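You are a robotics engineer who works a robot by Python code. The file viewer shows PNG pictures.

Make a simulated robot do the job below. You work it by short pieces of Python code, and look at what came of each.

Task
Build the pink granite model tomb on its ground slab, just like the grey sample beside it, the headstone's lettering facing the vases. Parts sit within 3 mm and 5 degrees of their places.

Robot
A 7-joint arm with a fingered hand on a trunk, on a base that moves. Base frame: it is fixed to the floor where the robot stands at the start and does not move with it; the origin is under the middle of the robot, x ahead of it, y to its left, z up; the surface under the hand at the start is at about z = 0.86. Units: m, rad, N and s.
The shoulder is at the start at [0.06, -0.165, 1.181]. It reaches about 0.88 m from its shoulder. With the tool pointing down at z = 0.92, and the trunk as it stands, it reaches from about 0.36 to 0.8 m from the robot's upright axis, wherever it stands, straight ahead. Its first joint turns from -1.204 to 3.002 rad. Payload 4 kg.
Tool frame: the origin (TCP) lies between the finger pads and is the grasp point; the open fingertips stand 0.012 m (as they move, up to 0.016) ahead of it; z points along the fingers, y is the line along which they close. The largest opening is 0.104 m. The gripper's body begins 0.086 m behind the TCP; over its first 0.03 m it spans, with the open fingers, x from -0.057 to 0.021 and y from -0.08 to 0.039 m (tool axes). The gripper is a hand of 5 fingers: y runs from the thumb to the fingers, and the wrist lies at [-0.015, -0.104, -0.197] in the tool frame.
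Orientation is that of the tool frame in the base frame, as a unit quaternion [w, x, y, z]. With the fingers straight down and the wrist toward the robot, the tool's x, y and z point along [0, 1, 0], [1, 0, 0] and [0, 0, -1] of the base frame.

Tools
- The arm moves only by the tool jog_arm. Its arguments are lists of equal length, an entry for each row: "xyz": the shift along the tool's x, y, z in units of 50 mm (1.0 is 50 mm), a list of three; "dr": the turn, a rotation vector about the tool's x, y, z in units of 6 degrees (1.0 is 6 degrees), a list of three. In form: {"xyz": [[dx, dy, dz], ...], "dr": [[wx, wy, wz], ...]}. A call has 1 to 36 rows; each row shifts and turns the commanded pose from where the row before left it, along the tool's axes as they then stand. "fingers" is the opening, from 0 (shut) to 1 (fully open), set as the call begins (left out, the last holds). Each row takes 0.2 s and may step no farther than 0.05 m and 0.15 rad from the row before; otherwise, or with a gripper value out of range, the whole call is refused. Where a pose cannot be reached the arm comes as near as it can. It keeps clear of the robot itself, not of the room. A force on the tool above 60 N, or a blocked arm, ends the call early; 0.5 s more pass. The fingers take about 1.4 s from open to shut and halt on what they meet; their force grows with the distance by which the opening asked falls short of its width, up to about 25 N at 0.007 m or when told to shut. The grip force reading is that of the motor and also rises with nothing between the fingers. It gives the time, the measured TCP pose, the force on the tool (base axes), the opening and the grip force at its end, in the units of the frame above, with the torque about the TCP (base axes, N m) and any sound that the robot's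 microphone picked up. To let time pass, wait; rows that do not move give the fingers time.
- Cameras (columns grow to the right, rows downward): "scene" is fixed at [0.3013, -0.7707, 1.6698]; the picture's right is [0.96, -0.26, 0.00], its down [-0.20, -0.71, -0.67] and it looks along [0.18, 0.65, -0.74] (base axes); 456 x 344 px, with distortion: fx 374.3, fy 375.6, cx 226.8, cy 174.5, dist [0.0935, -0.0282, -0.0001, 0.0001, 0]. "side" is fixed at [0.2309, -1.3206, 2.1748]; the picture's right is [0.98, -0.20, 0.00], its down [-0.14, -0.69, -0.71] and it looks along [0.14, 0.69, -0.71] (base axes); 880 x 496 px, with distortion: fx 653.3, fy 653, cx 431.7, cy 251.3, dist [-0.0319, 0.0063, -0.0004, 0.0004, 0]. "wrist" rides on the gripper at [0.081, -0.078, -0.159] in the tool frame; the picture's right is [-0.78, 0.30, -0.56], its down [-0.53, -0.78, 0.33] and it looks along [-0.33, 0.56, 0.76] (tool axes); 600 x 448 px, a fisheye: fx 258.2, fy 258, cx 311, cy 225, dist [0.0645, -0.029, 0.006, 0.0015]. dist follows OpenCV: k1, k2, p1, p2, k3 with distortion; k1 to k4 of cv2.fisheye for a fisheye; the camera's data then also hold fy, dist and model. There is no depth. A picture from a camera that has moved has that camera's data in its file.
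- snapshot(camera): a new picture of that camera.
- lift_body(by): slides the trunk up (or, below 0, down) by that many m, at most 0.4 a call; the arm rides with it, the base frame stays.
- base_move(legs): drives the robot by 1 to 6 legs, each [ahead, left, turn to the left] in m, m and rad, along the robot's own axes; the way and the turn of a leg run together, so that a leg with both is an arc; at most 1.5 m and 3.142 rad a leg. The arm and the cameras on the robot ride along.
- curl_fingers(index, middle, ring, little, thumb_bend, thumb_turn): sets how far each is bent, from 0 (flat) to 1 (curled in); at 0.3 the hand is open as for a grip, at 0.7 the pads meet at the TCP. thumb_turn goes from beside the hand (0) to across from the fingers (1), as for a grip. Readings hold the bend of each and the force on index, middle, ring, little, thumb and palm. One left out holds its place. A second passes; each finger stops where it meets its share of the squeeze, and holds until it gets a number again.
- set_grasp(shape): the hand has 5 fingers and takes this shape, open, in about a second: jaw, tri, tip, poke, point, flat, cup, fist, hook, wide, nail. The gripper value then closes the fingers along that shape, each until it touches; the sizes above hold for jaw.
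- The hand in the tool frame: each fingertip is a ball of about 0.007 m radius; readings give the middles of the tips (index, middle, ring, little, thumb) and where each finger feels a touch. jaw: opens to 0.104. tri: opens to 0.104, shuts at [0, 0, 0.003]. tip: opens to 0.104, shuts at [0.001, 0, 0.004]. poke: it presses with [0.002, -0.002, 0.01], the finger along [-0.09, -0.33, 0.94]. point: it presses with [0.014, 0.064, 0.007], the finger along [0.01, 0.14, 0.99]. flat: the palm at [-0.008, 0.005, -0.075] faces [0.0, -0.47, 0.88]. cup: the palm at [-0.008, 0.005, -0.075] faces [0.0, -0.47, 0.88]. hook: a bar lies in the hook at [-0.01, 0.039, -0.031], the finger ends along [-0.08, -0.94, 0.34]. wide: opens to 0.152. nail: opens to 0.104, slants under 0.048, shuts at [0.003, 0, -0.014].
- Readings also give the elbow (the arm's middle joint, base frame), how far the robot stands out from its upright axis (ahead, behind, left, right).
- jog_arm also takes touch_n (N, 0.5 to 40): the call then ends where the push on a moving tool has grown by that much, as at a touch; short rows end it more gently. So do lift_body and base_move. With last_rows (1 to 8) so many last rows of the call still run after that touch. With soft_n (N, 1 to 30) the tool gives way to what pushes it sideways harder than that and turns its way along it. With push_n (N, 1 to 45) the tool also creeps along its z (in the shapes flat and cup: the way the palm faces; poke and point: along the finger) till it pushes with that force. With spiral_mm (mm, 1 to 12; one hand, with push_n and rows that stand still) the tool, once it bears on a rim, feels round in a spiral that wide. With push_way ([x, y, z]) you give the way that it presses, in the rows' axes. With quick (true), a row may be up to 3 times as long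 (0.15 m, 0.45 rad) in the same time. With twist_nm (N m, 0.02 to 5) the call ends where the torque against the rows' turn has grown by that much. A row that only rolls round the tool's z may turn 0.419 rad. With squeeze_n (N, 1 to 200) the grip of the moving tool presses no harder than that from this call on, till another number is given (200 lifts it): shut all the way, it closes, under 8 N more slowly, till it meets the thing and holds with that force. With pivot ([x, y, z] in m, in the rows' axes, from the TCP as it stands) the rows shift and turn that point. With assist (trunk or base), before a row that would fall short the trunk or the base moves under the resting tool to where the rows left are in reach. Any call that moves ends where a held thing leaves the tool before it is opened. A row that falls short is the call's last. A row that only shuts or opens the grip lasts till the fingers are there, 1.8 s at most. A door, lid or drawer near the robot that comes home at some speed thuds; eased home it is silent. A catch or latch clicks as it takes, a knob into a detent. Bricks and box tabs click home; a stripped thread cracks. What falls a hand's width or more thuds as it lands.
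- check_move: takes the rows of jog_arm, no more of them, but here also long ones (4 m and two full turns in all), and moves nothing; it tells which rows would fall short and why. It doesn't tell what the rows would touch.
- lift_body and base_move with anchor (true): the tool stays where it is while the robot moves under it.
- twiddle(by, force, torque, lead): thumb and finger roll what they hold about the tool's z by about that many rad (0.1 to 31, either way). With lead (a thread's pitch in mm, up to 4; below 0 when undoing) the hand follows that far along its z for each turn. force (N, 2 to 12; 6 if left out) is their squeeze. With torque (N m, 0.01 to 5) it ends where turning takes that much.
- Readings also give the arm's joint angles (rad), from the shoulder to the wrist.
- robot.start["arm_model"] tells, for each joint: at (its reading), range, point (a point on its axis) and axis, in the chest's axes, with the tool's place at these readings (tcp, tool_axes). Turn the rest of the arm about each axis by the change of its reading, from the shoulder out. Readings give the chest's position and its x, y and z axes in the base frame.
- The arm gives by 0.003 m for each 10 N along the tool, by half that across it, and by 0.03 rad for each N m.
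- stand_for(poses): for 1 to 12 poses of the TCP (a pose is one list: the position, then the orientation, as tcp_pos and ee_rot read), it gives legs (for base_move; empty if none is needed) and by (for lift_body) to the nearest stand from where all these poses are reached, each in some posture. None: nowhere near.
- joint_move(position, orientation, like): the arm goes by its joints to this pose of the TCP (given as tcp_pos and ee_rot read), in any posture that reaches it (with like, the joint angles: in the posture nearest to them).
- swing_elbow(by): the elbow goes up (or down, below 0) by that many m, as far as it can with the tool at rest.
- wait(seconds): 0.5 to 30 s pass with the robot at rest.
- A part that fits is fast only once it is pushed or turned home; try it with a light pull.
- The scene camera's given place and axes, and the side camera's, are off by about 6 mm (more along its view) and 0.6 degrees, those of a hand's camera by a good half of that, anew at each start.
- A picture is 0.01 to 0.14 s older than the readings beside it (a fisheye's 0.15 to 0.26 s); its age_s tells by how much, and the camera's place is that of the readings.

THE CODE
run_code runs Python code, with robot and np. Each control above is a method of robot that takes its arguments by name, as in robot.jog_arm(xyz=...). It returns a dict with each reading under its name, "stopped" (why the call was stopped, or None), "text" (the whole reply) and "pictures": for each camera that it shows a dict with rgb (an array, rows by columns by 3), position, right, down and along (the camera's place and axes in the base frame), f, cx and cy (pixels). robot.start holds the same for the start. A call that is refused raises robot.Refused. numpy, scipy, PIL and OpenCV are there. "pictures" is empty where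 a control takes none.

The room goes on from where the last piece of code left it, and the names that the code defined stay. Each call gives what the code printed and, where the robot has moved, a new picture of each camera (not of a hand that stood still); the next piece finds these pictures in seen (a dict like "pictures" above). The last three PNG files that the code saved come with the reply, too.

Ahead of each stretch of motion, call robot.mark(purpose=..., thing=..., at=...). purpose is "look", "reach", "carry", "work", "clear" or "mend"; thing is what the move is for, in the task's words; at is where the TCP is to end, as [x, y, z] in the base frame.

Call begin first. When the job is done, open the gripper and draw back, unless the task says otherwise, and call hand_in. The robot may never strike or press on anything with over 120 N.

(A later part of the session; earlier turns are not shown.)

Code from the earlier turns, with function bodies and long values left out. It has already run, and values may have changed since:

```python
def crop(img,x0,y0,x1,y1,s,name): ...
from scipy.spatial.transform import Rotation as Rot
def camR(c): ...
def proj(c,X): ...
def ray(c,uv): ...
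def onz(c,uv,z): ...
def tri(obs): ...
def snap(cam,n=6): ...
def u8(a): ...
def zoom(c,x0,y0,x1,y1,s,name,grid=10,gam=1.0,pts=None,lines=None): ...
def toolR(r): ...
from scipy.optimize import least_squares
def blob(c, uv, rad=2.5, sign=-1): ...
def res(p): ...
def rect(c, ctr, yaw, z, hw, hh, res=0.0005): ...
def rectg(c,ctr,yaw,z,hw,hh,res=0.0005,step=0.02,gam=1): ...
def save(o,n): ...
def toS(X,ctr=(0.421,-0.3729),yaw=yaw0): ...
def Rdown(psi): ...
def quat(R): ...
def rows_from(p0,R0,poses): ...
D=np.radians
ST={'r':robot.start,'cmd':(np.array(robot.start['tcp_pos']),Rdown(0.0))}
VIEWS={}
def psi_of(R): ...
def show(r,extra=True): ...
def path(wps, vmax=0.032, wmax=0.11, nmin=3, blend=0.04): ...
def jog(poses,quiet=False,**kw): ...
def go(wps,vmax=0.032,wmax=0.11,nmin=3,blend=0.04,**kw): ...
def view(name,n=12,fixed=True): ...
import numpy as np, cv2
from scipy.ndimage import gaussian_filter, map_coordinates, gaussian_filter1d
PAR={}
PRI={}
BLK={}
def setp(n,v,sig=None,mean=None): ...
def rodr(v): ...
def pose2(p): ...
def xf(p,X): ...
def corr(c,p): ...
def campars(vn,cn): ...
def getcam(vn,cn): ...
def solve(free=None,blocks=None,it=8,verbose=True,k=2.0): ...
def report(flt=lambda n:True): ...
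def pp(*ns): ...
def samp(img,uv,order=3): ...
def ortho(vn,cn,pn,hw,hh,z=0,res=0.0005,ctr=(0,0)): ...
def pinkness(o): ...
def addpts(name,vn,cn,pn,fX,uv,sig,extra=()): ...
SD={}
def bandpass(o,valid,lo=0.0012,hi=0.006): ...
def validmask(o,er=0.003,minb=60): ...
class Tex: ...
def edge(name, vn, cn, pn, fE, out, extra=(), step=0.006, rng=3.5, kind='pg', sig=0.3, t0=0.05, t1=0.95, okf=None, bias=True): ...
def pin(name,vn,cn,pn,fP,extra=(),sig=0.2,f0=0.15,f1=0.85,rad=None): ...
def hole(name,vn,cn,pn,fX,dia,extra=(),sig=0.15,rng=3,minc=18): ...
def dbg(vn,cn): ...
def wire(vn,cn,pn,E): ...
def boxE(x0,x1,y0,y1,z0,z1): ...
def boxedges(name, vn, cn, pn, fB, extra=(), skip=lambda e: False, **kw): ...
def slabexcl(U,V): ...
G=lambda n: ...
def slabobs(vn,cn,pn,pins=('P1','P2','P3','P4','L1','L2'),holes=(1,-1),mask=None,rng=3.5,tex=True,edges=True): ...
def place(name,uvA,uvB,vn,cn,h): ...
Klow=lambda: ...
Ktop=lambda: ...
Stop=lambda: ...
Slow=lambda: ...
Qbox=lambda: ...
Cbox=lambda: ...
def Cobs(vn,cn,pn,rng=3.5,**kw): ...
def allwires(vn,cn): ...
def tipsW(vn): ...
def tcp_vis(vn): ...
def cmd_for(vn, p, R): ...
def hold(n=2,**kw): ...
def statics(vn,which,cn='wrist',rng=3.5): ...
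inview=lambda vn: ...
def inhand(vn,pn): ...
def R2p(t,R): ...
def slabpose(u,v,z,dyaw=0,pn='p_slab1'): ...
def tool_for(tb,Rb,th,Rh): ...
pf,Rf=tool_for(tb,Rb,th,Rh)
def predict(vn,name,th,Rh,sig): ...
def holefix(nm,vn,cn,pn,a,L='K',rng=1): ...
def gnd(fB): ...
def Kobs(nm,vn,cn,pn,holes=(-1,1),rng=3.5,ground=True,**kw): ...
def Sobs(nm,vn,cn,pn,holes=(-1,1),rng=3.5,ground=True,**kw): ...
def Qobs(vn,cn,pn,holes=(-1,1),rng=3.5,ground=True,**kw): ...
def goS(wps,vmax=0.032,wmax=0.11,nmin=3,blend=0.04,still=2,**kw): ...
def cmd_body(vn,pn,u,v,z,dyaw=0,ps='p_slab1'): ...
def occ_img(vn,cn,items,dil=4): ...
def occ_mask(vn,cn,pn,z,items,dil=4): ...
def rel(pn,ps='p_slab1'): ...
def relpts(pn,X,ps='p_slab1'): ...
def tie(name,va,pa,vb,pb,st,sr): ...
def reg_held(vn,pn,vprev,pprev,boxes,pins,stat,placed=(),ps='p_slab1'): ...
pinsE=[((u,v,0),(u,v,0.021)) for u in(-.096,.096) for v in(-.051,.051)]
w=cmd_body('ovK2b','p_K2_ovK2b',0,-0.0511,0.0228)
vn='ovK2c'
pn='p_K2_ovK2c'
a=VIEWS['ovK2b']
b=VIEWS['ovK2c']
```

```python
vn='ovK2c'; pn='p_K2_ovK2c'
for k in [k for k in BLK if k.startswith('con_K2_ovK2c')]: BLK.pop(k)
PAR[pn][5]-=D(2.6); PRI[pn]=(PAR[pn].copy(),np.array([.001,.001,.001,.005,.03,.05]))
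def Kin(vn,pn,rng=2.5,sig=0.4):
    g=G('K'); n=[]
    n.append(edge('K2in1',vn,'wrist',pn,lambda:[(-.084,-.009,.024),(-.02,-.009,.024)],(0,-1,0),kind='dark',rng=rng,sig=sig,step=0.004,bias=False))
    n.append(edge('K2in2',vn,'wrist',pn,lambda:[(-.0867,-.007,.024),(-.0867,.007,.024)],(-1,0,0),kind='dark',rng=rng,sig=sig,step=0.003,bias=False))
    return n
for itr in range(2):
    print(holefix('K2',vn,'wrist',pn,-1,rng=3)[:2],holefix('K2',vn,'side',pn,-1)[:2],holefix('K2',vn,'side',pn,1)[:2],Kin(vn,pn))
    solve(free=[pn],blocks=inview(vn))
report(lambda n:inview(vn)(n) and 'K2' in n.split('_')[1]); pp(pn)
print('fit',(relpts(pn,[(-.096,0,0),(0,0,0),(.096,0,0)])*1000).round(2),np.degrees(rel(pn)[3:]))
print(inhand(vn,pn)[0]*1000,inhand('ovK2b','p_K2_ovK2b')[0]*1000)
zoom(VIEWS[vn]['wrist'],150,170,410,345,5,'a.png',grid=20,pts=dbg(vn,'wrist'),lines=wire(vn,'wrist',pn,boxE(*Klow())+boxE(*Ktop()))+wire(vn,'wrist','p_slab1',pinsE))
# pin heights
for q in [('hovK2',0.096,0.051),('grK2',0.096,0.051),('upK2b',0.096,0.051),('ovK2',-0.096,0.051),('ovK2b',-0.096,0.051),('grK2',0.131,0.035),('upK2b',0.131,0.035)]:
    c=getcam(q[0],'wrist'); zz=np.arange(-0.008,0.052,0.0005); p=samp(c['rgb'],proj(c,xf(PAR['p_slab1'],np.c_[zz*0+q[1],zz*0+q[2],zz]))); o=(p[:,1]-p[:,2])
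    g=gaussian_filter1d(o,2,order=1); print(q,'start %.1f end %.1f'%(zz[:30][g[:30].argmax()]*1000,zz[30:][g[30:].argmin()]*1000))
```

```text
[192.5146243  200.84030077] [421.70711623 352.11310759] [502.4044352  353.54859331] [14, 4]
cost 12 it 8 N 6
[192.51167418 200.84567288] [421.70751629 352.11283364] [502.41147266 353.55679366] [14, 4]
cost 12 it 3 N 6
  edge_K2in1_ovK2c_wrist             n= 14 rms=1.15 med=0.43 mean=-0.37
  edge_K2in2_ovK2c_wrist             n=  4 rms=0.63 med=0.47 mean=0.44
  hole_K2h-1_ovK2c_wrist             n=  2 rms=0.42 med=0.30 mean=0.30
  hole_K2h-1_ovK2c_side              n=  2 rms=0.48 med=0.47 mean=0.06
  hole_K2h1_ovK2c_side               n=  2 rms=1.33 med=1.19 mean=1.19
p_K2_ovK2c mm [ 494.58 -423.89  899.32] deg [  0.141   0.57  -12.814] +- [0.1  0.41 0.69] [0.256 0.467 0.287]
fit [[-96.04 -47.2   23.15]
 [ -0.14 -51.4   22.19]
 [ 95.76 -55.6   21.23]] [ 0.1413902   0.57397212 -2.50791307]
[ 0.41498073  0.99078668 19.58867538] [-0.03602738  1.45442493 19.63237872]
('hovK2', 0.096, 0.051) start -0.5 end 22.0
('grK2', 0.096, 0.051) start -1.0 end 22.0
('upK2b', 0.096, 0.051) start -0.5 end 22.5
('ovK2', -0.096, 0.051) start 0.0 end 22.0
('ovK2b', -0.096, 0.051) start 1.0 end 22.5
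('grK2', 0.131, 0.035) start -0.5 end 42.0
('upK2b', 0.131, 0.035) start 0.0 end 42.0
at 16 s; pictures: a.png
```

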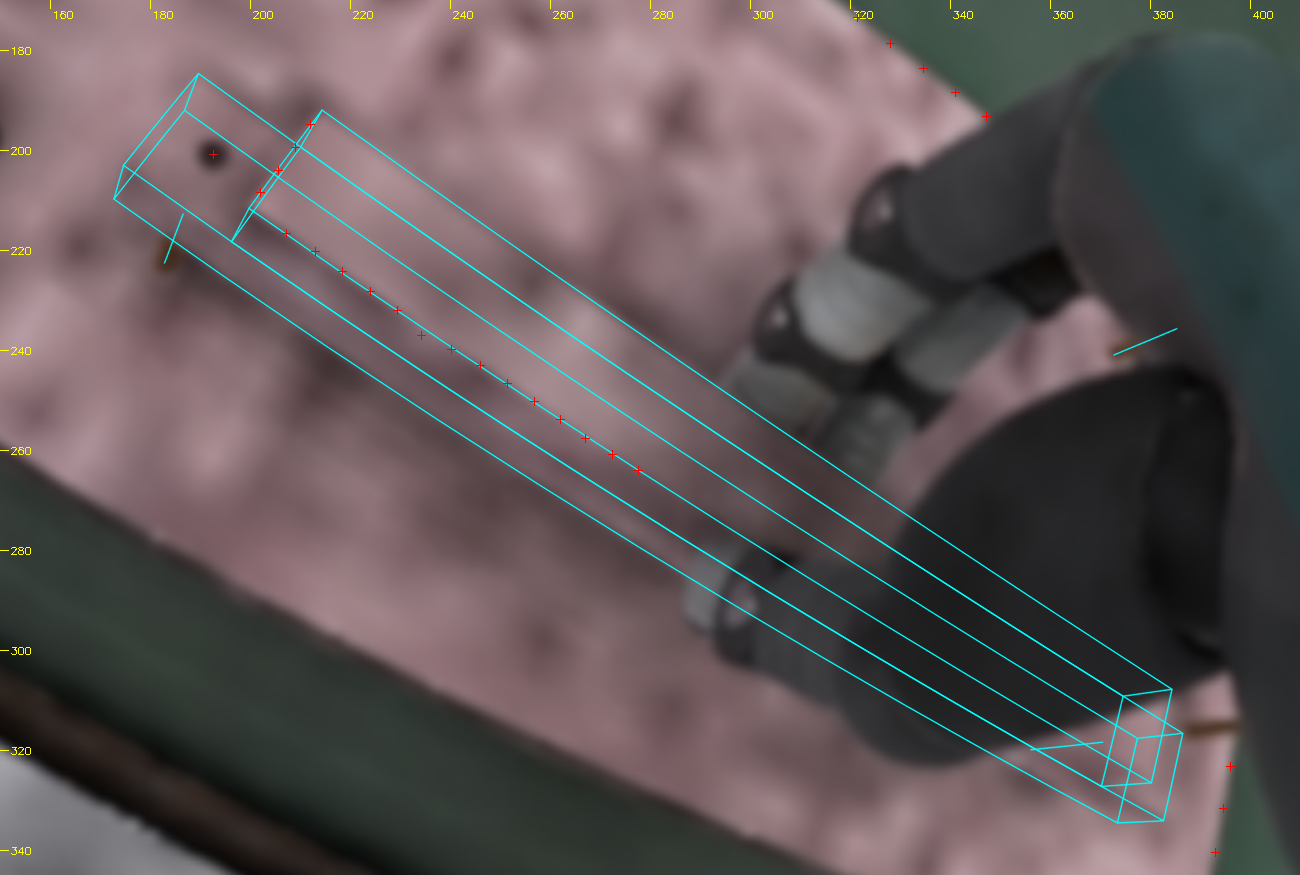

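```python
robot.mark(purpose='mend',thing='long kerb',at=[0.494,-0.425,0.921])
pc,Rc=ST['cmd']; Rn=rodr([0,0,D(2.5)])@Rc
r=goS([(pc+[0,0,0.003],Rc),(pc+[0,0.0003,0.003],Rn)],vmax=0.003,wmax=0.02,blend=0.001)
def Kmeas(vn,pn,vprev,pprev,pins=('P1',),stat=('K1','Q','C'),placed=(),side=True):
    reg_held(vn,pn,vprev,pprev,[Klow,Ktop],pins,list(stat),placed)
    PRI[pn]=(PAR[pn].copy(),np.array([.001,.001,.0005,.005,.015,.05]))
    for itr in range(2):
        a=holefix('K2',vn,'wrist',pn,-1,rng=7 if itr==0 else 2); solve(free=[pn],blocks=inview(vn),verbose=False)
        Kin(vn,pn); solve(free=[pn],blocks=inview(vn),verbose=False)
    print('hole px',a[:2].round(2))
    if side:
        holefix('K2',vn,'side',pn,-1),holefix('K2',vn,'side',pn,1); solve(free=[pn],blocks=inview(vn),verbose=False)
    report(lambda n:inview(vn)(n) and 'K2' in n.split('_')[1])
    print('fit',(relpts(pn,[(-.096,0,0),(0,0,0),(.096,0,0)])*1000).round(2).tolist(),np.degrees(rel(pn)[3:]).round(2))
    t,R=inhand(vn,pn); print('inhand',(t*1000).round(2),np.degrees([R[1,0],R[2,0],R[2,1]]).round(2))
v=view('ovK2d',16); Kmeas('ovK2d','p_K2_ovK2d','ovK2c','p_K2_ovK2c')
r=robot.wait(seconds=1.0); ST['r']=r; show(r)
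v=view('ovK2e',16); Kmeas('ovK2e','p_K2_ovK2e','ovK2d','p_K2_ovK2d')
vn='ovK2e';pn='p_K2_ovK2e'
zoom(VIEWS[vn]['wrist'],150,170,410,345,5,'a.png',grid=20,pts=dbg(vn,'wrist'),lines=wire(vn,'wrist',pn,boxE(*Klow())+boxE(*Ktop()))+wire(vn,'wrist','p_slab1',pinsE))
```

```text
t 17.3 stopped None tcp [0.4939, -0.423, 0.9225] psi 81.40 zaxis [-0.0138  0.003  -0.9999] | err mm [-0.3  1.2  2.1] deg [ 0.24 -0.12 -0.25]
  F [0.7, 0.5, -2.5] T [0.0, -0.04, -0.05] w 0.0111 gf 20.0 ff [10.6, 9.0, 0.0, 0.0, 19.5, 0.1]
   mean force: [0.06, -0.25, -2.14]
   fingertips: [[0.0077, 0.0125, 0.0039], [-0.0085, 0.0133, 0.0038], [-0.0248, -0.0035, -0.0664], [-0.0367, -0.0051, -0.071], [0.0005, -0.014, 0.0029]]
   touch: [[0.0084, 0.0087, 0.0043], [-0.0086, 0.0084, 0.0038], -, -, [-0.0002, -0.0092, 0.0034]]
   joint angles: [1.105, 1.244, -1.1, 1.204, 2.068, -1.513, -1.517]
   elbow: [0.1769, -0.4808, 1.1336]
   joints allow a turn about the tool's z of: [4.189, -1.571]
   chest position: [0.0023, -0.0048, 1.1819]
ovK2d cam in tool [ 0.0797 -0.0776 -0.16  ]
(60, 42, 1)
d_ovK2d mm [-0.72  0.99 -0.12] deg [ 0.1    0.09  -0.084] +- [0.1  0.07 0.05] [0.013 0.02  0.011]
hole px [191.48 202.06]
  edge_K2in1_ovK2d_wrist             n= 14 rms=0.81 med=0.38 mean=-0.18
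  edge_K2in2_ovK2d_wrist             n=  4 rms=0.85 med=0.54 mean=0.64
  hole_K2h-1_ovK2d_wrist             n=  2 rms=0.30 med=0.24 mean=0.17
  hole_K2h-1_ovK2d_side              n=  2 rms=2.55 med=2.52 mean=-0.39
  hole_K2h1_ovK2d_side               n=  2 rms=3.30 med=3.10 mean=3.10
fit [[-96.77, -50.54, 26.92], [-0.77, -49.96, 25.89], [95.22, -49.39, 24.87]] [0.36 0.61 0.34]
inhand [ 0.5   1.2  19.74] [-1.42 -0.25 -0.32]
t 18.3 stopped None tcp [0.4938, -0.4231, 0.9224] psi 81.40 zaxis [-0.0138  0.003  -0.9999] | err mm [-0.4  1.1  2. ] deg [ 0.24 -0.12 -0.25]
  F [-0.4, 0.1, -2.0] T [0.0, 0.0, -0.01] w 0.0111 gf 20.3 ff [10.6, 8.9, 0.0, 0.0, 19.7, 0.0]
   mean force: [-0.26, -0.11, -2.4]
   fingertips: [[0.0077, 0.0125, 0.0039], [-0.0085, 0.0133, 0.0038], [-0.0248, -0.0035, -0.0664], [-0.0367, -0.0051, -0.071], [0.0005, -0.014, 0.0029]]
   touch: [[0.0084, 0.0091, 0.0038], [-0.0089, 0.0094, 0.0045], -, -, [-0.0008, -0.01, 0.0031]]
   joint angles: [1.105, 1.244, -1.1, 1.204, 2.068, -1.513, -1.517]
   elbow: [0.1769, -0.4808, 1.1336]
   chest position: [0.0023, -0.0048, 1.1819]
ovK2e cam in tool [ 0.0797 -0.0776 -0.16  ]
(58, 42, 1)
d_ovK2e mm [-1.29  0.61  0.31] deg [ 0.094  0.098 -0.097] +- [0.1  0.07 0.05] [0.013 0.02  0.01 ]
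hole px [190.69 203.83]
  edge_K2in1_ovK2e_wrist             n= 14 rms=0.80 med=0.39 mean=-0.19
  edge_K2in2_ovK2e_wrist             n=  4 rms=0.44 med=0.33 mean=0.35
  hole_K2h-1_ovK2e_wrist             n=  2 rms=0.10 med=0.10 mean=0.01
  hole_K2h-1_ovK2e_side              n=  2 rms=0.83 med=0.59 mean=0.59
  hole_K2h1_ovK2e_side               n=  2 rms=0.96 med=0.95 mean=0.95
fit [[-97.03, -51.95, 26.71], [-1.07, -49.68, 25.26], [94.89, -47.4, 23.81]] [0.42 0.87 1.36]
inhand [ 0.25  1.32 19.75] [-0.37  0.01 -0.38]
at 18 s; pictures: scene, wrist, side, a.png
```

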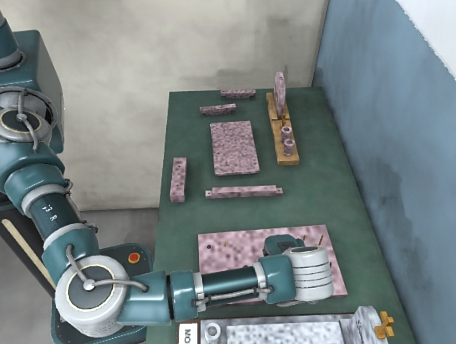

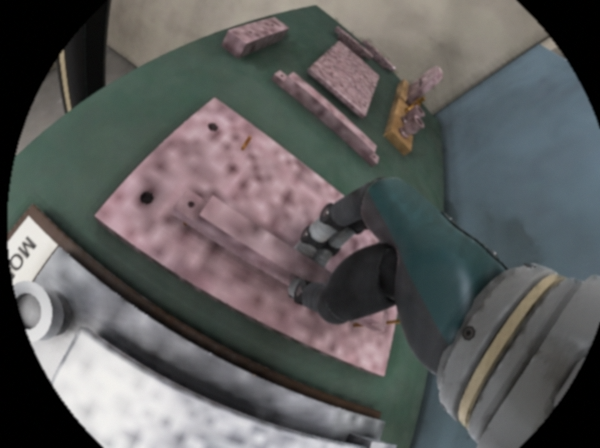

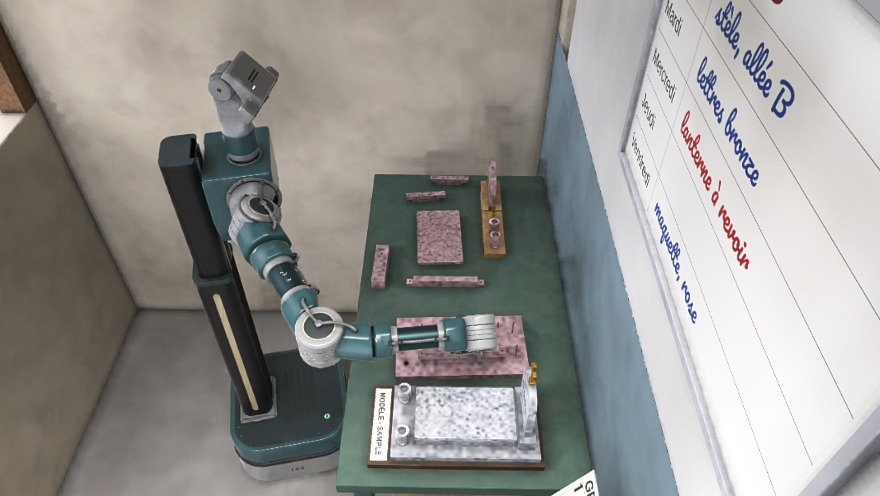

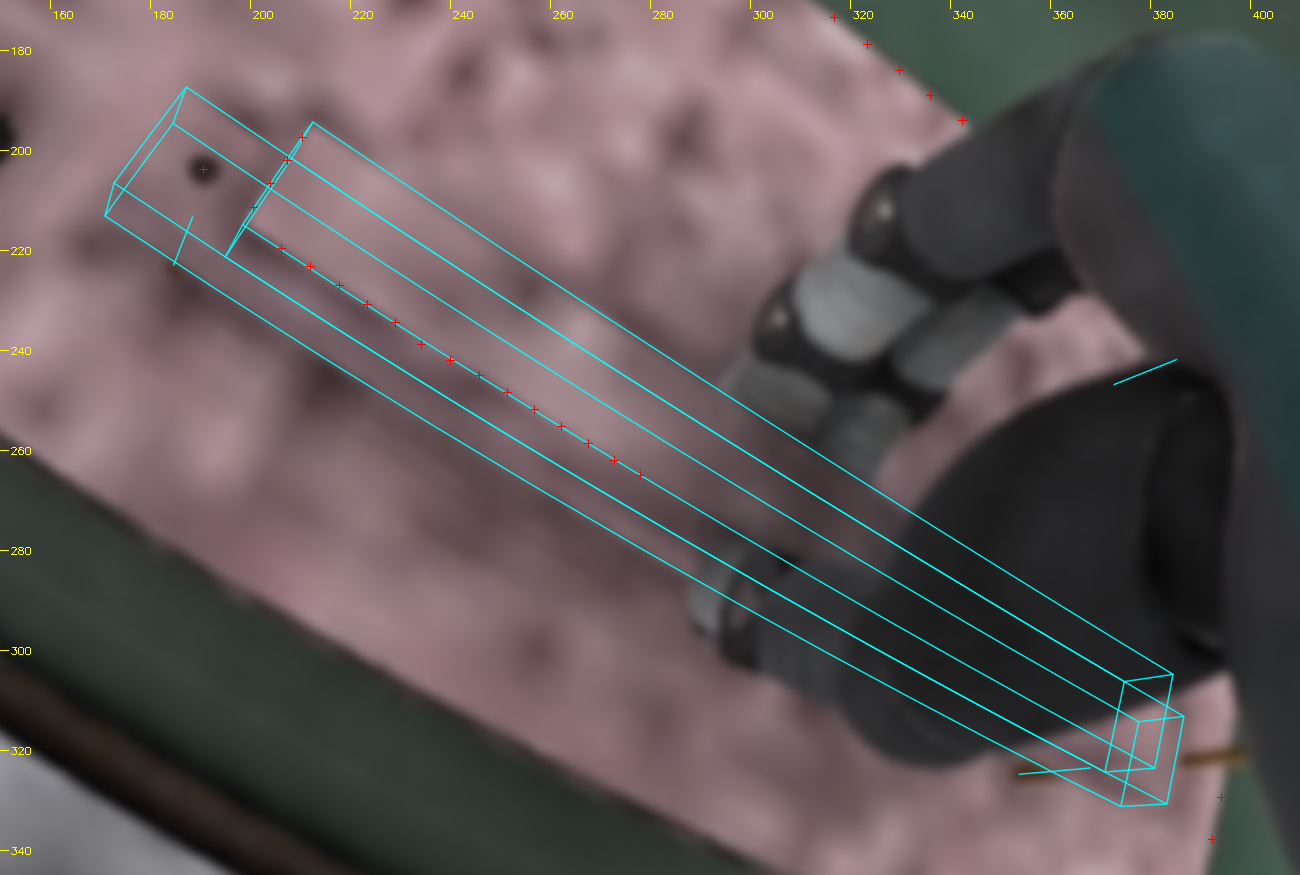

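```python
def holepx(n=4,p0=(190.7,203.8)):
    c=snap('wrist',n); g=gaussian_filter(c['rgb'].mean(2),1.5); x0,y0=int(p0[0]),int(p0[1]); w=g[y0-9:y0+10,x0-9:x0+10]; j=np.unravel_index(w.argmin(),w.shape)
    return blob(c,(x0-9+j[1],y0-9+j[0]),5.5)
for i in range(5):
    r=robot.wait(seconds=0.5); ST['r']=r
    print(r['time_s'],holepx().round(2),r['finger forces'],r['bend'],r['gripper_width'],r['fingertips'][:2],r['fingertips'][4])
```

```text
18.8 [190.52 203.77] [10.7, 9.0, 0.1, 0.0, 19.5, 0.0] [0.65, 0.66, 1.0, 1.0, 0.65, 1.0] 0.0111 [[0.0077, 0.0125, 0.0039], [-0.0085, 0.0133, 0.0038]] [0.0005, -0.014, 0.0029]
19.3 [190.53 203.78] [10.6, 9.0, 0.0, 0.0, 19.6, 0.0] [0.65, 0.66, 1.0, 1.0, 0.65, 1.0] 0.0111 [[0.0077, 0.0125, 0.0039], [-0.0085, 0.0133, 0.0038]] [0.0005, -0.014, 0.0029]
19.8 [190.53 203.79] [10.7, 8.9, 0.1, 0.0, 19.6, 0.0] [0.65, 0.66, 1.0, 1.0, 0.65, 1.0] 0.0111 [[0.0077, 0.0125, 0.0039], [-0.0085, 0.0133, 0.0038]] [0.0005, -0.014, 0.0029]
20.4 [190.54 203.79] [10.6, 8.9, 0.0, 0.0, 19.6, 0.0] [0.65, 0.66, 1.0, 1.0, 0.65, 1.0] 0.0111 [[0.0077, 0.0125, 0.0039], [-0.0085, 0.0133, 0.0038]] [0.0005, -0.014, 0.0029]
20.9 [190.54 203.79] [10.6, 8.9, 0.1, 0.0, 19.6, 0.0] [0.65, 0.66, 1.0, 1.0, 0.65, 1.0] 0.0111 [[0.0077, 0.0125, 0.0039], [-0.0085, 0.0133, 0.0038]] [0.0005, -0.014, 0.0029]
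at 21 s; pictures: scene, wrist, side
```

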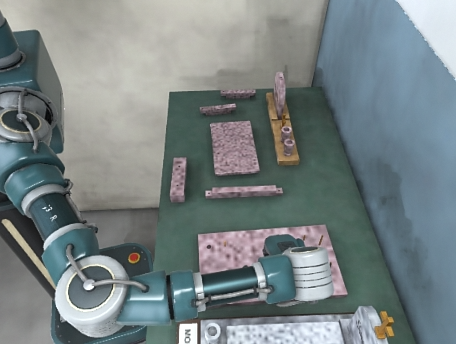

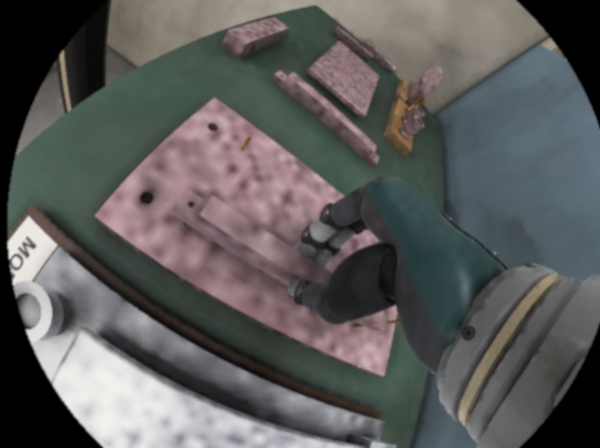

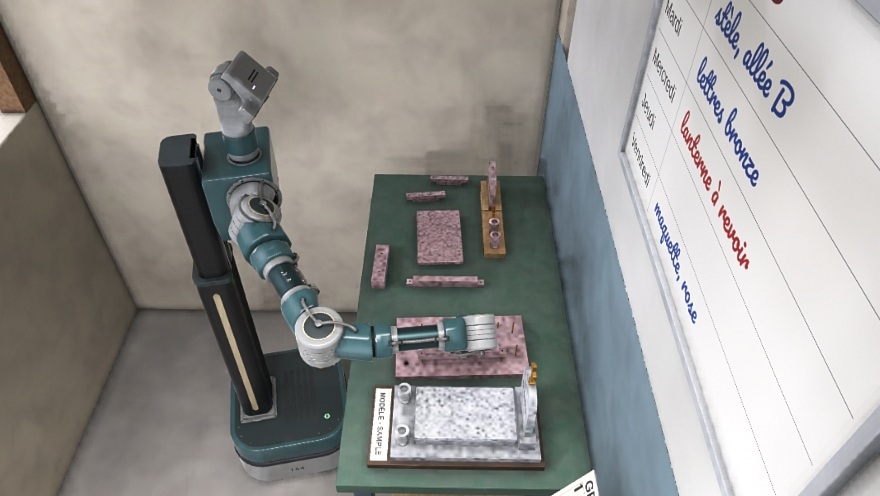

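```python
from scipy.special import erf
for vn in ['upK2b','ovK2','ovK2b','ovK2c','ovK2d','ovK2e']:
    pa,Ra=tcp_vis(vn); pc,Rc=VIEWS[vn]['cmd']; print(vn,((pa-pc)*1000).round(2),np.degrees(Rot.from_matrix(Ra@Rc.T).as_rotvec()).round(3),'cmd',(pc*1000).round(1))
def pinprof(vn,u,v,z):
    c=getcam(vn,'wrist'); out=0
    for dz in(-0.002,-0.001,0,0.001,0.002):
        X=xf(PAR['p_slab1'],[u,v,z+dz]); n=np.cross(X-c['position'],[0,0,1]); n/=np.linalg.norm(n); d=np.arange(-0.0055,0.0056,0.0002)
        out=out+samp(c['rgb'],proj(c,X+d[:,None]*n))/5
    return d*1000,out,np.linalg.norm(proj(c,X+n*0.001)-proj(c,X))
for q in [('grK2',.131,.035,.034),('upK2b',.131,.035,.036),('grK2',.131,.035,.012),('grK2',.096,.051,.012),('upK2b',.096,.051,.012),('ovK2',-.096,.051,.012),('ovK2e',-.096,.051,.012)]:
    d,p,sc=pinprof(*q); o=[]
    for y in(p[:,0]-p[:,2],p[:,2],p[:,1]-p[:,2]):
        f=lambda a:a[0]+a[4]*d+a[1]*0.5*(erf((d-a[2]+a[3]/2)/(1.414*1.15/sc))-erf((d-a[2]-a[3]/2)/(1.414*1.15/sc)))-y
        a=least_squares(f,[y[0],y[len(y)//2]-y[0],0,3,0]).x; o.append((round(a[2],2),round(a[3],2),round(a[1])))
    print(q,round(sc,2),o)
a=zoom(VIEWS['grK2']['wrist'],360,372,440,412,14,None); b=zoom(VIEWS['upK2b']['wrist'],320,366,400,406,14,None); save(np.vstack([a,b]),'a.png')
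```

```text
upK2b [0.3  1.72 2.3 ] [0.009 0.19  0.096] cmd [ 544.  -249.3  934.3]
ovK2 [-0.29  0.09  2.73] [ 0.071 -0.104 -0.123] cmd [ 494.6 -426.7  922.8]
ovK2b [ 0.51 -0.6   2.2 ] [ 0.069 -0.141  0.049] cmd [ 495.  -425.1  918.5]
ovK2c [ 0.85 -0.5   1.54] [ 0.071 -0.153  0.234] cmd [ 494.2 -424.5  917.4]
ovK2d [0.6  0.46 2.38] [ 0.256 -0.07  -0.185] cmd [ 494.2 -424.2  920.4]
ovK2e [0.1  0.72 1.77] [ 0.244 -0.071 -0.217] cmd [ 494.2 -424.2  920.4]
('grK2', 0.131, 0.035, 0.034) 1.14 [(np.float64(0.23), np.float64(4.5), 100), (np.float64(-1.23), np.float64(2.85), -21), (np.float64(0.28), np.float64(4.17), 44)]
('upK2b', 0.131, 0.035, 0.036) 0.99 [(np.float64(0.19), np.float64(4.64), 85), (np.float64(-0.66), np.float64(4.41), -18), (np.float64(0.2), np.float64(4.21), 32)]
('grK2', 0.131, 0.035, 0.012) 1.08 [(np.float64(-0.08), np.float64(3.78), 44), (np.float64(-0.04), np.float64(3.95), -96), (np.float64(-0.09), np.float64(3.73), 31)]
('grK2', 0.096, 0.051, 0.012) 1.19 [(np.float64(-0.02), np.float64(3.61), 54), (np.float64(-0.13), np.float64(3.84), -96), (np.float64(-0.01), np.float64(3.63), 36)]
('upK2b', 0.096, 0.051, 0.012) 1.0 [(np.float64(0.0), np.float64(3.82), 44), (np.float64(-0.17), np.float64(3.92), -90), (np.float64(-0.05), np.float64(3.86), 32)]
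('ovK2', -0.096, 0.051, 0.012) 0.99 [(np.float64(0.16), np.float64(3.81), 33), (np.float64(0.25), np.float64(3.62), -90), (np.float64(0.19), np.float64(3.96), 26)]
('ovK2e', -0.096, 0.051, 0.012) 1.0 [(np.float64(0.1), np.float64(3.89), 39), (np.float64(0.27), np.float64(3.53), -89), (np.float64(0.11), np.float64(3.94), 30)]
at 21 s; pictures: a.png
```

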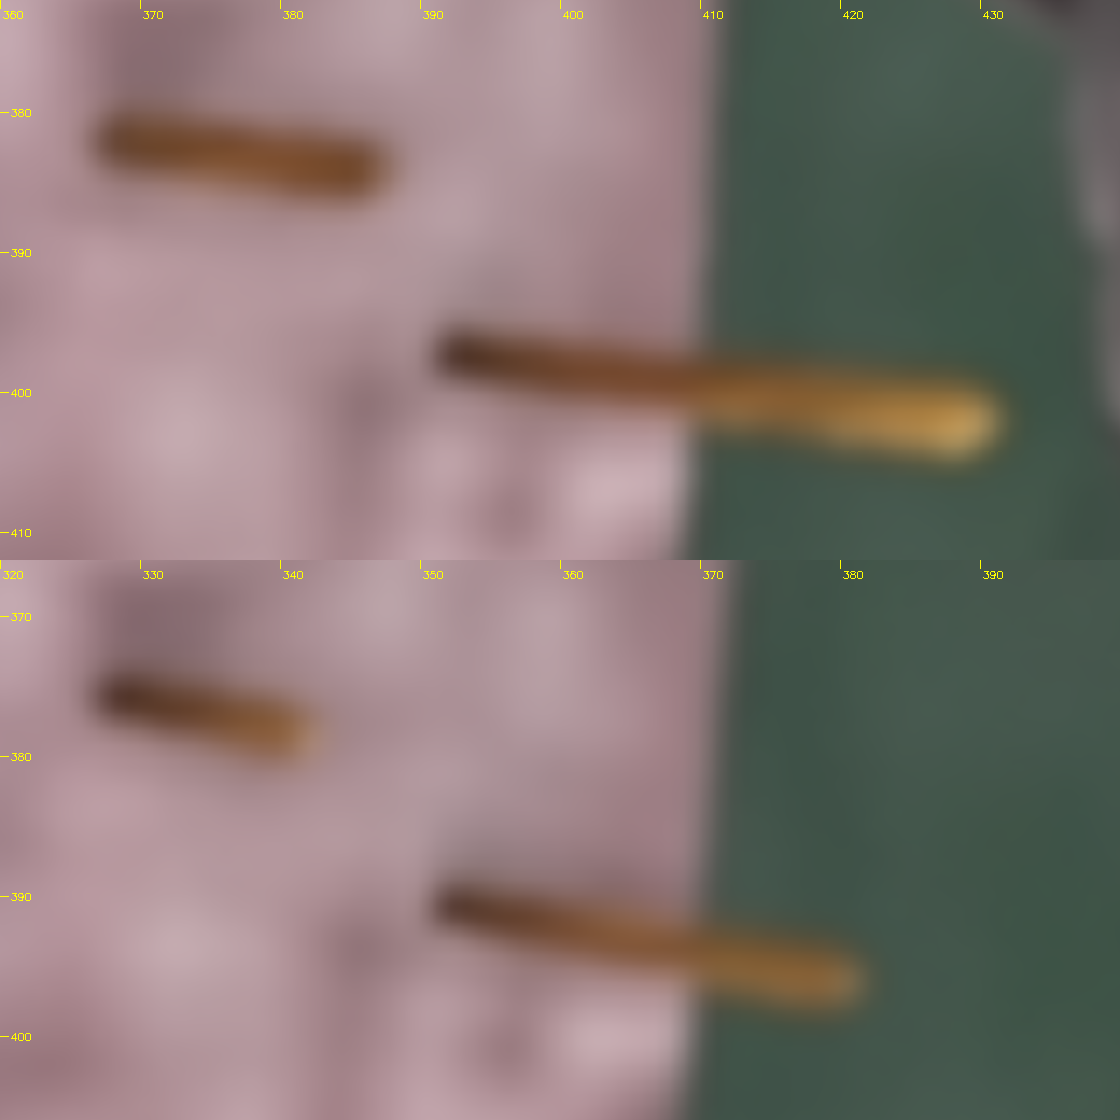

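```python
lib=r'''
def track(name,v0,p0,vn,pn,Xs,boxes,rad=9,er=2.5,sig=0.12,search=2.5,minb=45):
    c0=getcam(v0,'wrist'); c1=getcam(vn,'wrist')
    g0=gaussian_filter(c0['rgb'][...,0],0.5); g1=gaussian_filter(c1['rgb'][...,0],0.5)
    def msk(v,p):
        c=getcam(v,'wrist'); o=c['rgb']; m=occ_img(v,'wrist',[(p,b()) for b in boxes],0)&(o[...,0]>o[...,1]*1.07)&(o[...,0]>minb)&(o[...,2]>o[...,1]-9)
        return cv2.distanceTransform(m.astype(np.uint8),cv2.DIST_L2,5)>er
    m0=msk(v0,p0); m1=msk(vn,pn); out=[]
    for j,X in enumerate(Xs):
        key='trk_%s%d_%s_wrist'%(name,j,vn); BLK.pop(key,None); X=np.array(X,float)
        Xq=np.array([X,X+[.002,0,0],X+[0,.002,0]]); P0=proj(c0,xf(PAR[p0],Xq)); P1=proj(c1,xf(PAR[pn],Xq)); A=np.linalg.solve(P0[1:]-P0[0],P1[1:]-P1[0])
        ys,xs=np.nonzero(m0); k=np.hypot(xs-P0[0,0],ys-P0[0,1])<rad; d=np.c_[xs[k],ys[k]]-P0[0]; I0=g0[ys[k],xs[k]]; q=P1[0]+d@A
        k=m1[q[:,1].round().astype(int),q[:,0].round().astype(int)]; d=d[k];I0=I0[k];q=q[k]
        if len(I0)<40: out.append(None); continue
        B=np.c_[I0,np.ones(len(I0)),d]; Pj=np.linalg.pinv(B)
        def f(s):
            I=map_coordinates(g1,[q[:,1]+s[1],q[:,0]+s[0]],order=3,prefilter=False); return I-B@(Pj@I)
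        s=least_squares(f,[0.,0.],diff_step=None,x_scale=1,bounds=(-search,search),jac=lambda s:np.stack([(f(s+e)-f(s-e))/0.1 for e in np.eye(2)*0.05],1))
        rms=np.sqrt((s.fun**2).mean()); Cv=np.linalg.inv(s.jac.T@s.jac+1e-6*np.eye(2))*rms**2*25+np.eye(2)*sig**2; W=np.linalg.cholesky(np.linalg.inv(Cv)).T
        meas=P1[0]+s.x; out.append((s.x.round(2).tolist(),np.sqrt(np.diag(Cv)).round(2).tolist()))
        if np.abs(s.x).max()>search-0.05: continue
        base=P0[0].copy()
        BLK[key]=(['c_wrist','d_'+vn,pn,'d_'+v0,p0],lambda X=X,W=W,meas=meas,base=base:W@((proj(getcam(vn,'wrist'),xf(PAR[pn],X))-meas)-(proj(getcam(v0,'wrist'),xf(PAR[p0],X))-base)))
    return out
'''
open('lib3.py','w').write(lib); exec(lib)
KX=[(-.09,0,.012),(-.078,0,.024),(-.06,-.006,.024),(-.045,-.003,.024),(-.03,-.003,.024),(-.015,0,.024),(.092,-.009,.008),(.1,-.005,.012)]
def Kmeas(vn,pn,vprev,pprev,ref,pins=('P1',),stat=('K1','Q','C'),placed=(),side=True,sg=(.0006,.001,.0004,.005,.015,.04)):
    for k in [k for k in BLK if inview(vn)(k)]: BLK.pop(k)
    reg_held(vn,pn,vprev,pprev,[Klow,Ktop],pins,list(stat),placed)
    PRI[pn]=(PAR[pn].copy(),np.array(sg))
    for itr in range(3):
        a=holefix('K2',vn,'wrist',pn,-1,rng=7 if itr==0 else 2); solve(free=[pn],blocks=inview(vn),verbose=False)
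        o=track('K2',*ref,vn,pn,KX,[Klow,Ktop]); solve(free=[pn],blocks=inview(vn),verbose=False)
    print('hole px',None if a is None else a[:2].round(2),o)
    print('wrist only',(relpts(pn,[(-.096,0,0),(0,0,0),(.096,0,0)])*1000).round(2).tolist(),np.degrees(rel(pn)[3:]).round(2))
    if side:
        for s_ in(-1,1): hole('K2h%d'%s_,vn,'side',pn,lambda s_=s_:(s_*G('slab')[2],0,G('K')[3]),0.0045,['g_K','g_slab'],rng=1,sig=0.25)
        solve(free=[pn],blocks=inview(vn),verbose=False)
        print({n:b[1]().round(1).tolist() for n,b in BLK.items() if inview(vn)(n) and n.startswith('hole_K2')})
    print('fit',(relpts(pn,[(-.096,0,0),(0,0,0),(.096,0,0)])*1000).round(2).tolist(),np.degrees(rel(pn)[3:]).round(2))
    t,R=inhand(vn,pn); print('inhand',(t*1000).round(2),np.degrees([R[1,0],R[2,0],R[2,1]]).round(2))
    pa,Ra=tcp_vis(vn); pc,Rc=VIEWS[vn]['cmd']; print('tcp-cmd',((pa-pc)*1000).round(2),np.degrees(Rot.from_matrix(Ra@Rc.T).as_rotvec()).round(2))
REF=('upK2b','p_K2_upK2b')
t,R=inhand(*REF); print('inhand',(t*1000).round(2),np.degrees([R[1,0],R[2,0],R[2,1]]).round(2))
for k in [k for k in BLK if k.startswith('con_K2_ov')]: BLK.pop(k)
Kmeas('ovK2','p_K2_ovK2',*REF,REF)
Kmeas('ovK2b','p_K2_ovK2b','ovK2','p_K2_ovK2',REF)
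REF2=('ovK2b','p_K2_ovK2b')
Kmeas('ovK2c','p_K2_ovK2c','ovK2b','p_K2_ovK2b',REF2)
v=view('ovK2f',16); Kmeas('ovK2f','p_K2_ovK2f','ovK2b','p_K2_ovK2b',REF2)
```

```text
inhand [ 0.23  1.39 19.62] [ 0.62 -0.82 -0.1 ]
(56, 44, 1)
d_ovK2 mm [-0.03 -0.7  -0.03] deg [0.034 0.118 0.062] +- [0.1  0.07 0.05] [0.013 0.02  0.011]
hole px [189.62 205.92] [([0.02, -0.07], [0.17, 0.17]), ([-0.63, 0.73], [0.39, 0.71]), ([0.43, 0.05], [0.47, 0.34]), ([0.21, 0.01], [0.34, 0.31]), ([0.56, -1.86], [0.65, 0.64]), ([-0.44, -0.15], [0.47, 0.41]), ([0.08, 0.04], [0.68, 0.47]), ([-0.06, 0.6], [0.81, 0.51])]
wrist only [[-96.08, -51.42, 27.35], [-0.1, -52.48, 28.79], [95.89, -53.55, 30.23]] [-0.15 -0.86 -0.64]
{'hole_K2h-1_ovK2_wrist': [0.4, -1.0], 'hole_K2h-1_ovK2_side': [-1.1, -1.0], 'hole_K2h1_ovK2_side': [-0.7, -1.5]}
fit [[-96.07, -51.42, 27.33], [-0.09, -52.53, 28.72], [95.89, -53.65, 30.11]] [-0.18 -0.83 -0.67]
inhand [-0.02  1.59 19.68] [ 0.12 -1.53  0.08]
tcp-cmd [-0.3   0.11  2.73] [ 0.07 -0.11 -0.12]
(61, 43, 1)
d_ovK2b mm [-1.06  0.79 -1.83] deg [ 0.042  0.213 -0.075] +- [0.1  0.07 0.05] [0.013 0.02  0.011]
hole px [189.6  205.94] [([0.08, -0.1], [0.18, 0.18]), ([-1.12, 0.9], [0.41, 0.76]), ([0.3, -0.1], [0.58, 0.42]), ([0.35, 0.12], [0.35, 0.32]), ([0.49, -2.09], [0.63, 0.66]), ([-0.55, 0.2], [0.47, 0.49]), ([0.12, -0.12], [0.65, 0.44]), ([-0.22, 0.38], [0.7, 0.47])]
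wrist only [[-95.04, -51.23, 22.69], [0.95, -51.47, 23.98], [96.94, -51.71, 25.28]] [-0.29 -0.77 -0.14]
{'hole_K2h-1_ovK2b_wrist': [0.6, -0.8], 'hole_K2h-1_ovK2b_side': [-0.8, -0.3], 'hole_K2h1_ovK2b_side': [-0.1, -0.4]}
fit [[-95.04, -51.23, 22.68], [0.95, -51.48, 23.95], [96.94, -51.74, 25.22]] [-0.3  -0.76 -0.15]
inhand [-0.05  1.61 19.71] [ 0.18 -1.48  0.19]
tcp-cmd [ 0.5  -0.62  2.25] [ 0.06 -0.15  0.05]
(62, 43, 1)
d_ovK2c mm [-0.43 -0.18 -1.4 ] deg [ 0.019  0.098 -0.038] +- [0.1  0.07 0.05] [0.013 0.02  0.011]
hole px [192.51 200.85] [([-0.14, -0.18], [0.21, 0.2]), ([-0.5, 1.31], [0.73, 0.65]), ([-0.0, 0.01], [0.27, 0.24]), ([-0.1, -0.15], [0.22, 0.23]), ([0.3, 0.66], [0.43, 0.47]), ([0.14, 0.2], [0.34, 0.32]), ([0.9, 0.19], [0.53, 0.41]), ([-1.91, -0.52], [0.72, 0.58])]
wrist only [[-96.07, -46.97, 22.61], [-0.16, -51.11, 22.29], [95.75, -55.25, 21.97]] [-0.24  0.19 -2.47]
{'hole_K2h-1_ovK2c_wrist': [-0.1, -0.0], 'hole_K2h-1_ovK2c_side': [0.1, -0.1], 'hole_K2h1_ovK2c_side': [0.2, -0.2]}
fit [[-96.08, -46.97, 22.63], [-0.17, -51.12, 22.26], [95.74, -55.26, 21.89]] [-0.25  0.22 -2.47]
inhand [ 0.44  1.27 19.52] [-2.16 -0.53  0.12]
tcp-cmd [ 0.85 -0.5   1.54] [ 0.07 -0.15  0.23]
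ovK2f cam in tool [ 0.0796 -0.0776 -0.16  ]
(60, 42, 1)
d_ovK2f mm [-1.37  0.53  0.34] deg [ 0.096  0.104 -0.105] +- [0.1  0.07 0.05] [0.013 0.02  0.01 ]
hole px [190.69 203.82] [([0.0, -0.12], [0.17, 0.17]), ([-0.38, 1.06], [0.45, 0.61]), ([0.02, -0.06], [0.24, 0.19]), ([-0.28, -0.28], [0.26, 0.25]), ([0.06, 0.16], [0.21, 0.21]), ([0.37, 0.13], [0.32, 0.36]), ([0.41, 0.04], [0.51, 0.36]), ([-1.6, -0.24], [0.57, 0.41])]
wrist only [[-96.98, -51.76, 26.32], [-1.01, -49.5, 25.45], [94.96, -47.25, 24.59]] [-0.14  0.52  1.35]
{'hole_K2h-1_ovK2f_wrist': [0.2, -0.5], 'hole_K2h-1_ovK2f_side': [0.7, 0.0], 'hole_K2h1_ovK2f_side': [0.7, -0.4]}
fit [[-97.0, -51.78, 26.37], [-1.03, -49.51, 25.41], [94.94, -47.25, 24.45]] [-0.16  0.57  1.35]
inhand [ 0.23  1.39 19.57] [-0.39 -0.27  0.2 ]
tcp-cmd [0.13 0.81 1.74] [ 0.24 -0.08 -0.21]
at 21 s; pictures: none, as the robot has not moved
```

```python
def faredge(vn,pn,pinuv=(0.131,-0.035)):
    c=getcam(vn,'wrist'); zz=np.arange(0.0,0.042,0.0002); P=proj(c,xf(PAR['p_slab1'],np.c_[zz*0+pinuv[0],zz*0+pinuv[1],zz])); p=np.mean([samp(c['rgb'],P+[0,d]) for d in(-.7,0,.7)],0)
    g=-gaussian_filter1d(p[:,2],4,order=1)*((P[:,0]>380)&(P[:,0]<392)); j=g.argmax(); w=np.clip(g-0.5*g[j],0,None)*(np.abs(np.arange(len(g))-j)<25); m=(P*w[:,None]).sum(0)/w.sum()
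    def f():
        E=proj(getcam(vn,'wrist'),xf(PAR[pn],[(G('K')[0],-.009,G('K')[3]),(G('K')[0],.009,G('K')[3])])); t=(E[1]-E[0])/np.linalg.norm(E[1]-E[0]); return np.array([(m-E[0])@[t[1],-t[0]]/0.2])
    BLK['far_K2_%s_wrist'%vn]=(['c_wrist','d_'+vn,pn],f); return m,f()
for vn in ['ovK2','ovK2b','ovK2c','ovK2f']:
    pn='p_K2_'+vn; print(vn,faredge(vn,pn))
    for j in(1,4,5,6,7): BLK.pop('trk_K2%d_%s_wrist'%(j,vn),None)
    t,R=inhand(*REF); predict(vn,pn,t,inhand(vn,pn)[1],[.001,.001,.0003,.004,.03,.05])
    solve(free=[pn],blocks=inview(vn),verbose=False)
    print('  fit',(relpts(pn,[(-.096,0,0),(0,0,0),(.096,0,0)])*1000).round(2).tolist(),np.degrees(rel(pn)[3:]).round(2),np.degrees(SD[pn][3:]).round(2))
    t,R=inhand(vn,pn); print('  inhand',(t*1000).round(2),np.degrees([R[1,0],R[2,0],R[2,1]]).round(2),{n[:8]:b[1]().round(1).tolist() for n,b in BLK.items() if inview(vn)(n) and 'K2' in n.split('_')[1]})
```

```text
ovK2 (array([388.57871979, 313.96225086]), array([-0.07811789]))
  fit [[-96.04, -51.57, 27.59], [-0.06, -52.54, 28.84], [95.93, -53.51, 30.08]] [-0.27 -0.74 -0.58] [0.22 0.18 0.18]
  inhand [-0.05  1.58 19.56] [ 0.21 -1.44  0.16] {'hole_K2h': [-0.7, -1.7], 'trk_K20_': [0.2, 0.7], 'trk_K22_': [-0.9, 0.0], 'trk_K23_': [-0.4, 0.2], 'far_K2_o': [-0.1]}
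ovK2b (array([388.3570973 , 315.35274872]), array([-0.59187254]))
  fit [[-95.01, -51.39, 22.98], [0.99, -51.47, 24.14], [96.98, -51.54, 25.31]] [-0.36 -0.7  -0.05] [0.22 0.19 0.18]
  inhand [-0.08  1.63 19.52] [ 0.29 -1.41  0.25] {'hole_K2h': [-0.1, -0.7], 'trk_K20_': [-0.2, 0.7], 'trk_K22_': [-0.7, 0.3], 'trk_K23_': [-0.3, -0.3], 'far_K2_o': [-0.2]}
ovK2c (array([386.65776375, 316.41014675]), array([1.11874487]))
  fit [[-96.11, -47.0, 22.72], [-0.19, -50.94, 22.17], [95.72, -54.88, 21.62]] [-0.27  0.33 -2.35] [0.22 0.15 0.16]
  inhand [ 0.47  1.45 19.61] [-2.04 -0.42  0.14] {'hole_K2h': [0.1, -0.4], 'trk_K20_': [0.5, 0.5], 'trk_K22_': [-0.1, -0.3], 'trk_K23_': [-0.2, 0.3], 'far_K2_o': [-0.1]}
ovK2f (array([385.91684903, 322.20276876]), array([-2.38189327]))
  fit [[-96.96, -51.62, 26.05], [-0.99, -49.39, 25.5], [94.98, -47.16, 24.94]] [-0.21  0.33  1.33] [0.22 0.15 0.16]
  inhand [ 0.19  1.5  19.48] [-0.41 -0.51  0.25] {'hole_K2h': [0.8, -1.0], 'trk_K20_': [-0.0, 0.4], 'trk_K22_': [-0.7, -0.6], 'trk_K23_': [-0.0, 0.4], 'far_K2_o': [-0.4]}
at 21 s; pictures: none, as the robot has not moved
```

```python
def two_pt(vn,pn,A,B,L=0.096,ps='p_slab1',ax0=None):
    # command that puts the body points (-L,0,0) and (+L,0,0) at the slab points A and B (roll level)
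    A=np.array(A)/1000;B=np.array(B)/1000; x=(B-A)/np.linalg.norm(B-A); y=np.cross([0,0,1],x); y/=np.linalg.norm(y); Rb=np.stack([x,y,np.cross(x,y)],1)
    ts,Rs=pose2(PAR[ps]); th,Rh=inhand(vn,pn)
    return cmd_for(vn,*tool_for(ts+Rs@(A+x*L),Rs@Rb,th,Rh))
def Kq(vn,vprev,ref,pins=('P1',),stat=('K1','Q','C'),placed=(),far=(0.131,-0.035),pre='p_K2_',zs=.0002,n=16):
    if vn not in VIEWS: view(vn,n)
    pn=pre+vn
    for k in [k for k in BLK if inview(vn)(k)]: BLK.pop(k)
    reg_held(vn,pn,vprev,pre+vprev,[Klow,Ktop],pins,list(stat),placed)
    PRI[pn]=(PAR[pn].copy(),np.array((.0006,.001,zs,.002,.015,.04)))
    for itr in range(3):
        a=holefix('K2',vn,'wrist',pn,-1,rng=7 if itr==0 else 2); solve(free=[pn],blocks=inview(vn),verbose=False)
        o=track('K2',ref,pre+ref,vn,pn,[KX[0],KX[2],KX[3],KX[6]],[Klow,Ktop])
        if far: fe=faredge(vn,pn,far)
        solve(free=[pn],blocks=inview(vn),verbose=False)
    for s_ in(-1,1): hole('K2h%d'%s_,vn,'side',pn,lambda s_=s_:(s_*G('slab')[2],0,G('K')[3]),0.0045,['g_K','g_slab'],rng=1,sig=0.25)
    solve(free=[pn],blocks=inview(vn),verbose=False)
    print('hole px',None if a is None else a[:2].round(2),'far',fe[0].round(2) if far else None,{n.replace('_'+vn,''):b[1]().round(1).tolist() for n,b in BLK.items() if inview(vn)(n) and 'K2' in n.split('_')[1]})
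    print('FIT',(relpts(pn,[(-.096,0,0),(0,0,0),(.096,0,0)])*1000).round(2).tolist(),np.degrees(rel(pn)[3:]).round(2))
    t,R=inhand(vn,pn); print('inhand',(t*1000).round(2),np.degrees([R[1,0],R[2,0],R[2,1]]).round(2))
    pa,Ra=tcp_vis(vn); pc,Rc=VIEWS[vn]['cmd']; print('tcp-cmd',((pa-pc)*1000).round(2),np.degrees(Rot.from_matrix(Ra@Rc.T).as_rotvec()).round(2))
robot.mark(purpose='carry',thing='long kerb',at=[float(a) for a in pf])
w=two_pt('ovK2f','p_K2_ovK2f',(-96,-51.3,24.6),(96,-51.1,29.0))
r=goS([w],vmax=0.003,wmax=0.012,still=5)
Kq('ovK2g','ovK2f','ovK2f')
```

```text
t 23.1 stopped None tcp [0.4952, -0.4242, 0.9229] psi 80.13 zaxis [ 0.0098 -0.0029 -0.9999] | err mm [1.  1.9 1.2] deg [-0.02  0.19 -0.24]
  F [-0.4, -0.2, -2.7] T [0.01, 0.0, 0.03] w 0.011 gf 20.1 ff [9.8, 8.4, 0.0, 0.0, 18.4, 0.1]
   mean force: [-0.11, 0.02, -2.29]
   fingertips: [[0.008, 0.0117, 0.0046], [-0.0085, 0.0133, 0.0038], [-0.0248, -0.0035, -0.0664], [-0.0367, -0.0051, -0.071], [-0.0008, -0.0148, 0.003]]
   touch: [[0.0086, 0.0078, 0.0041], [-0.0088, 0.0076, 0.0035], -, -, [-0.001, -0.0106, 0.0035]]
   joint angles: [1.091, 1.269, -1.091, 1.234, 2.073, -1.473, -1.511]
   elbow: [0.1653, -0.4864, 1.1366]
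   joints allow a turn about the tool's z of: [4.189, -1.571]
   chest position: [0.0023, -0.0048, 1.1819]
ovK2g cam in tool [ 0.0818 -0.0788 -0.1592]
(58, 44, 1)
d_ovK2g mm [ 0.07  0.67 -0.37] deg [-0.001  0.175 -0.019] +- [0.1  0.06 0.05] [0.012 0.02  0.01 ]
hole px [188.9  206.88] far [386.74 317.5 ] {'far_K2_wrist': [0.2], 'hole_K2h-1_wrist': [-0.1, 0.2], 'trk_K20_wrist': [-1.2, -1.1], 'trk_K21_wrist': [2.0, 0.9], 'trk_K22_wrist': [-0.2, -0.2], 'trk_K23_wrist': [0.3, 0.5], 'hole_K2h-1_side': [-0.0, 0.4], 'hole_K2h1_side': [0.3, -0.5]}
FIT [[-95.34, -54.2, 24.61], [0.6, -51.96, 26.86], [96.55, -49.71, 29.12]] [-0.23 -1.35  1.34]
inhand [ 0.    0.87 19.6 ] [ 0.81 -0.59  0.23]
tcp-cmd [0.57 0.69 1.93] [ 0.01 -0.   -0.15]
at 23 s; pictures: scene, wrist, side
```

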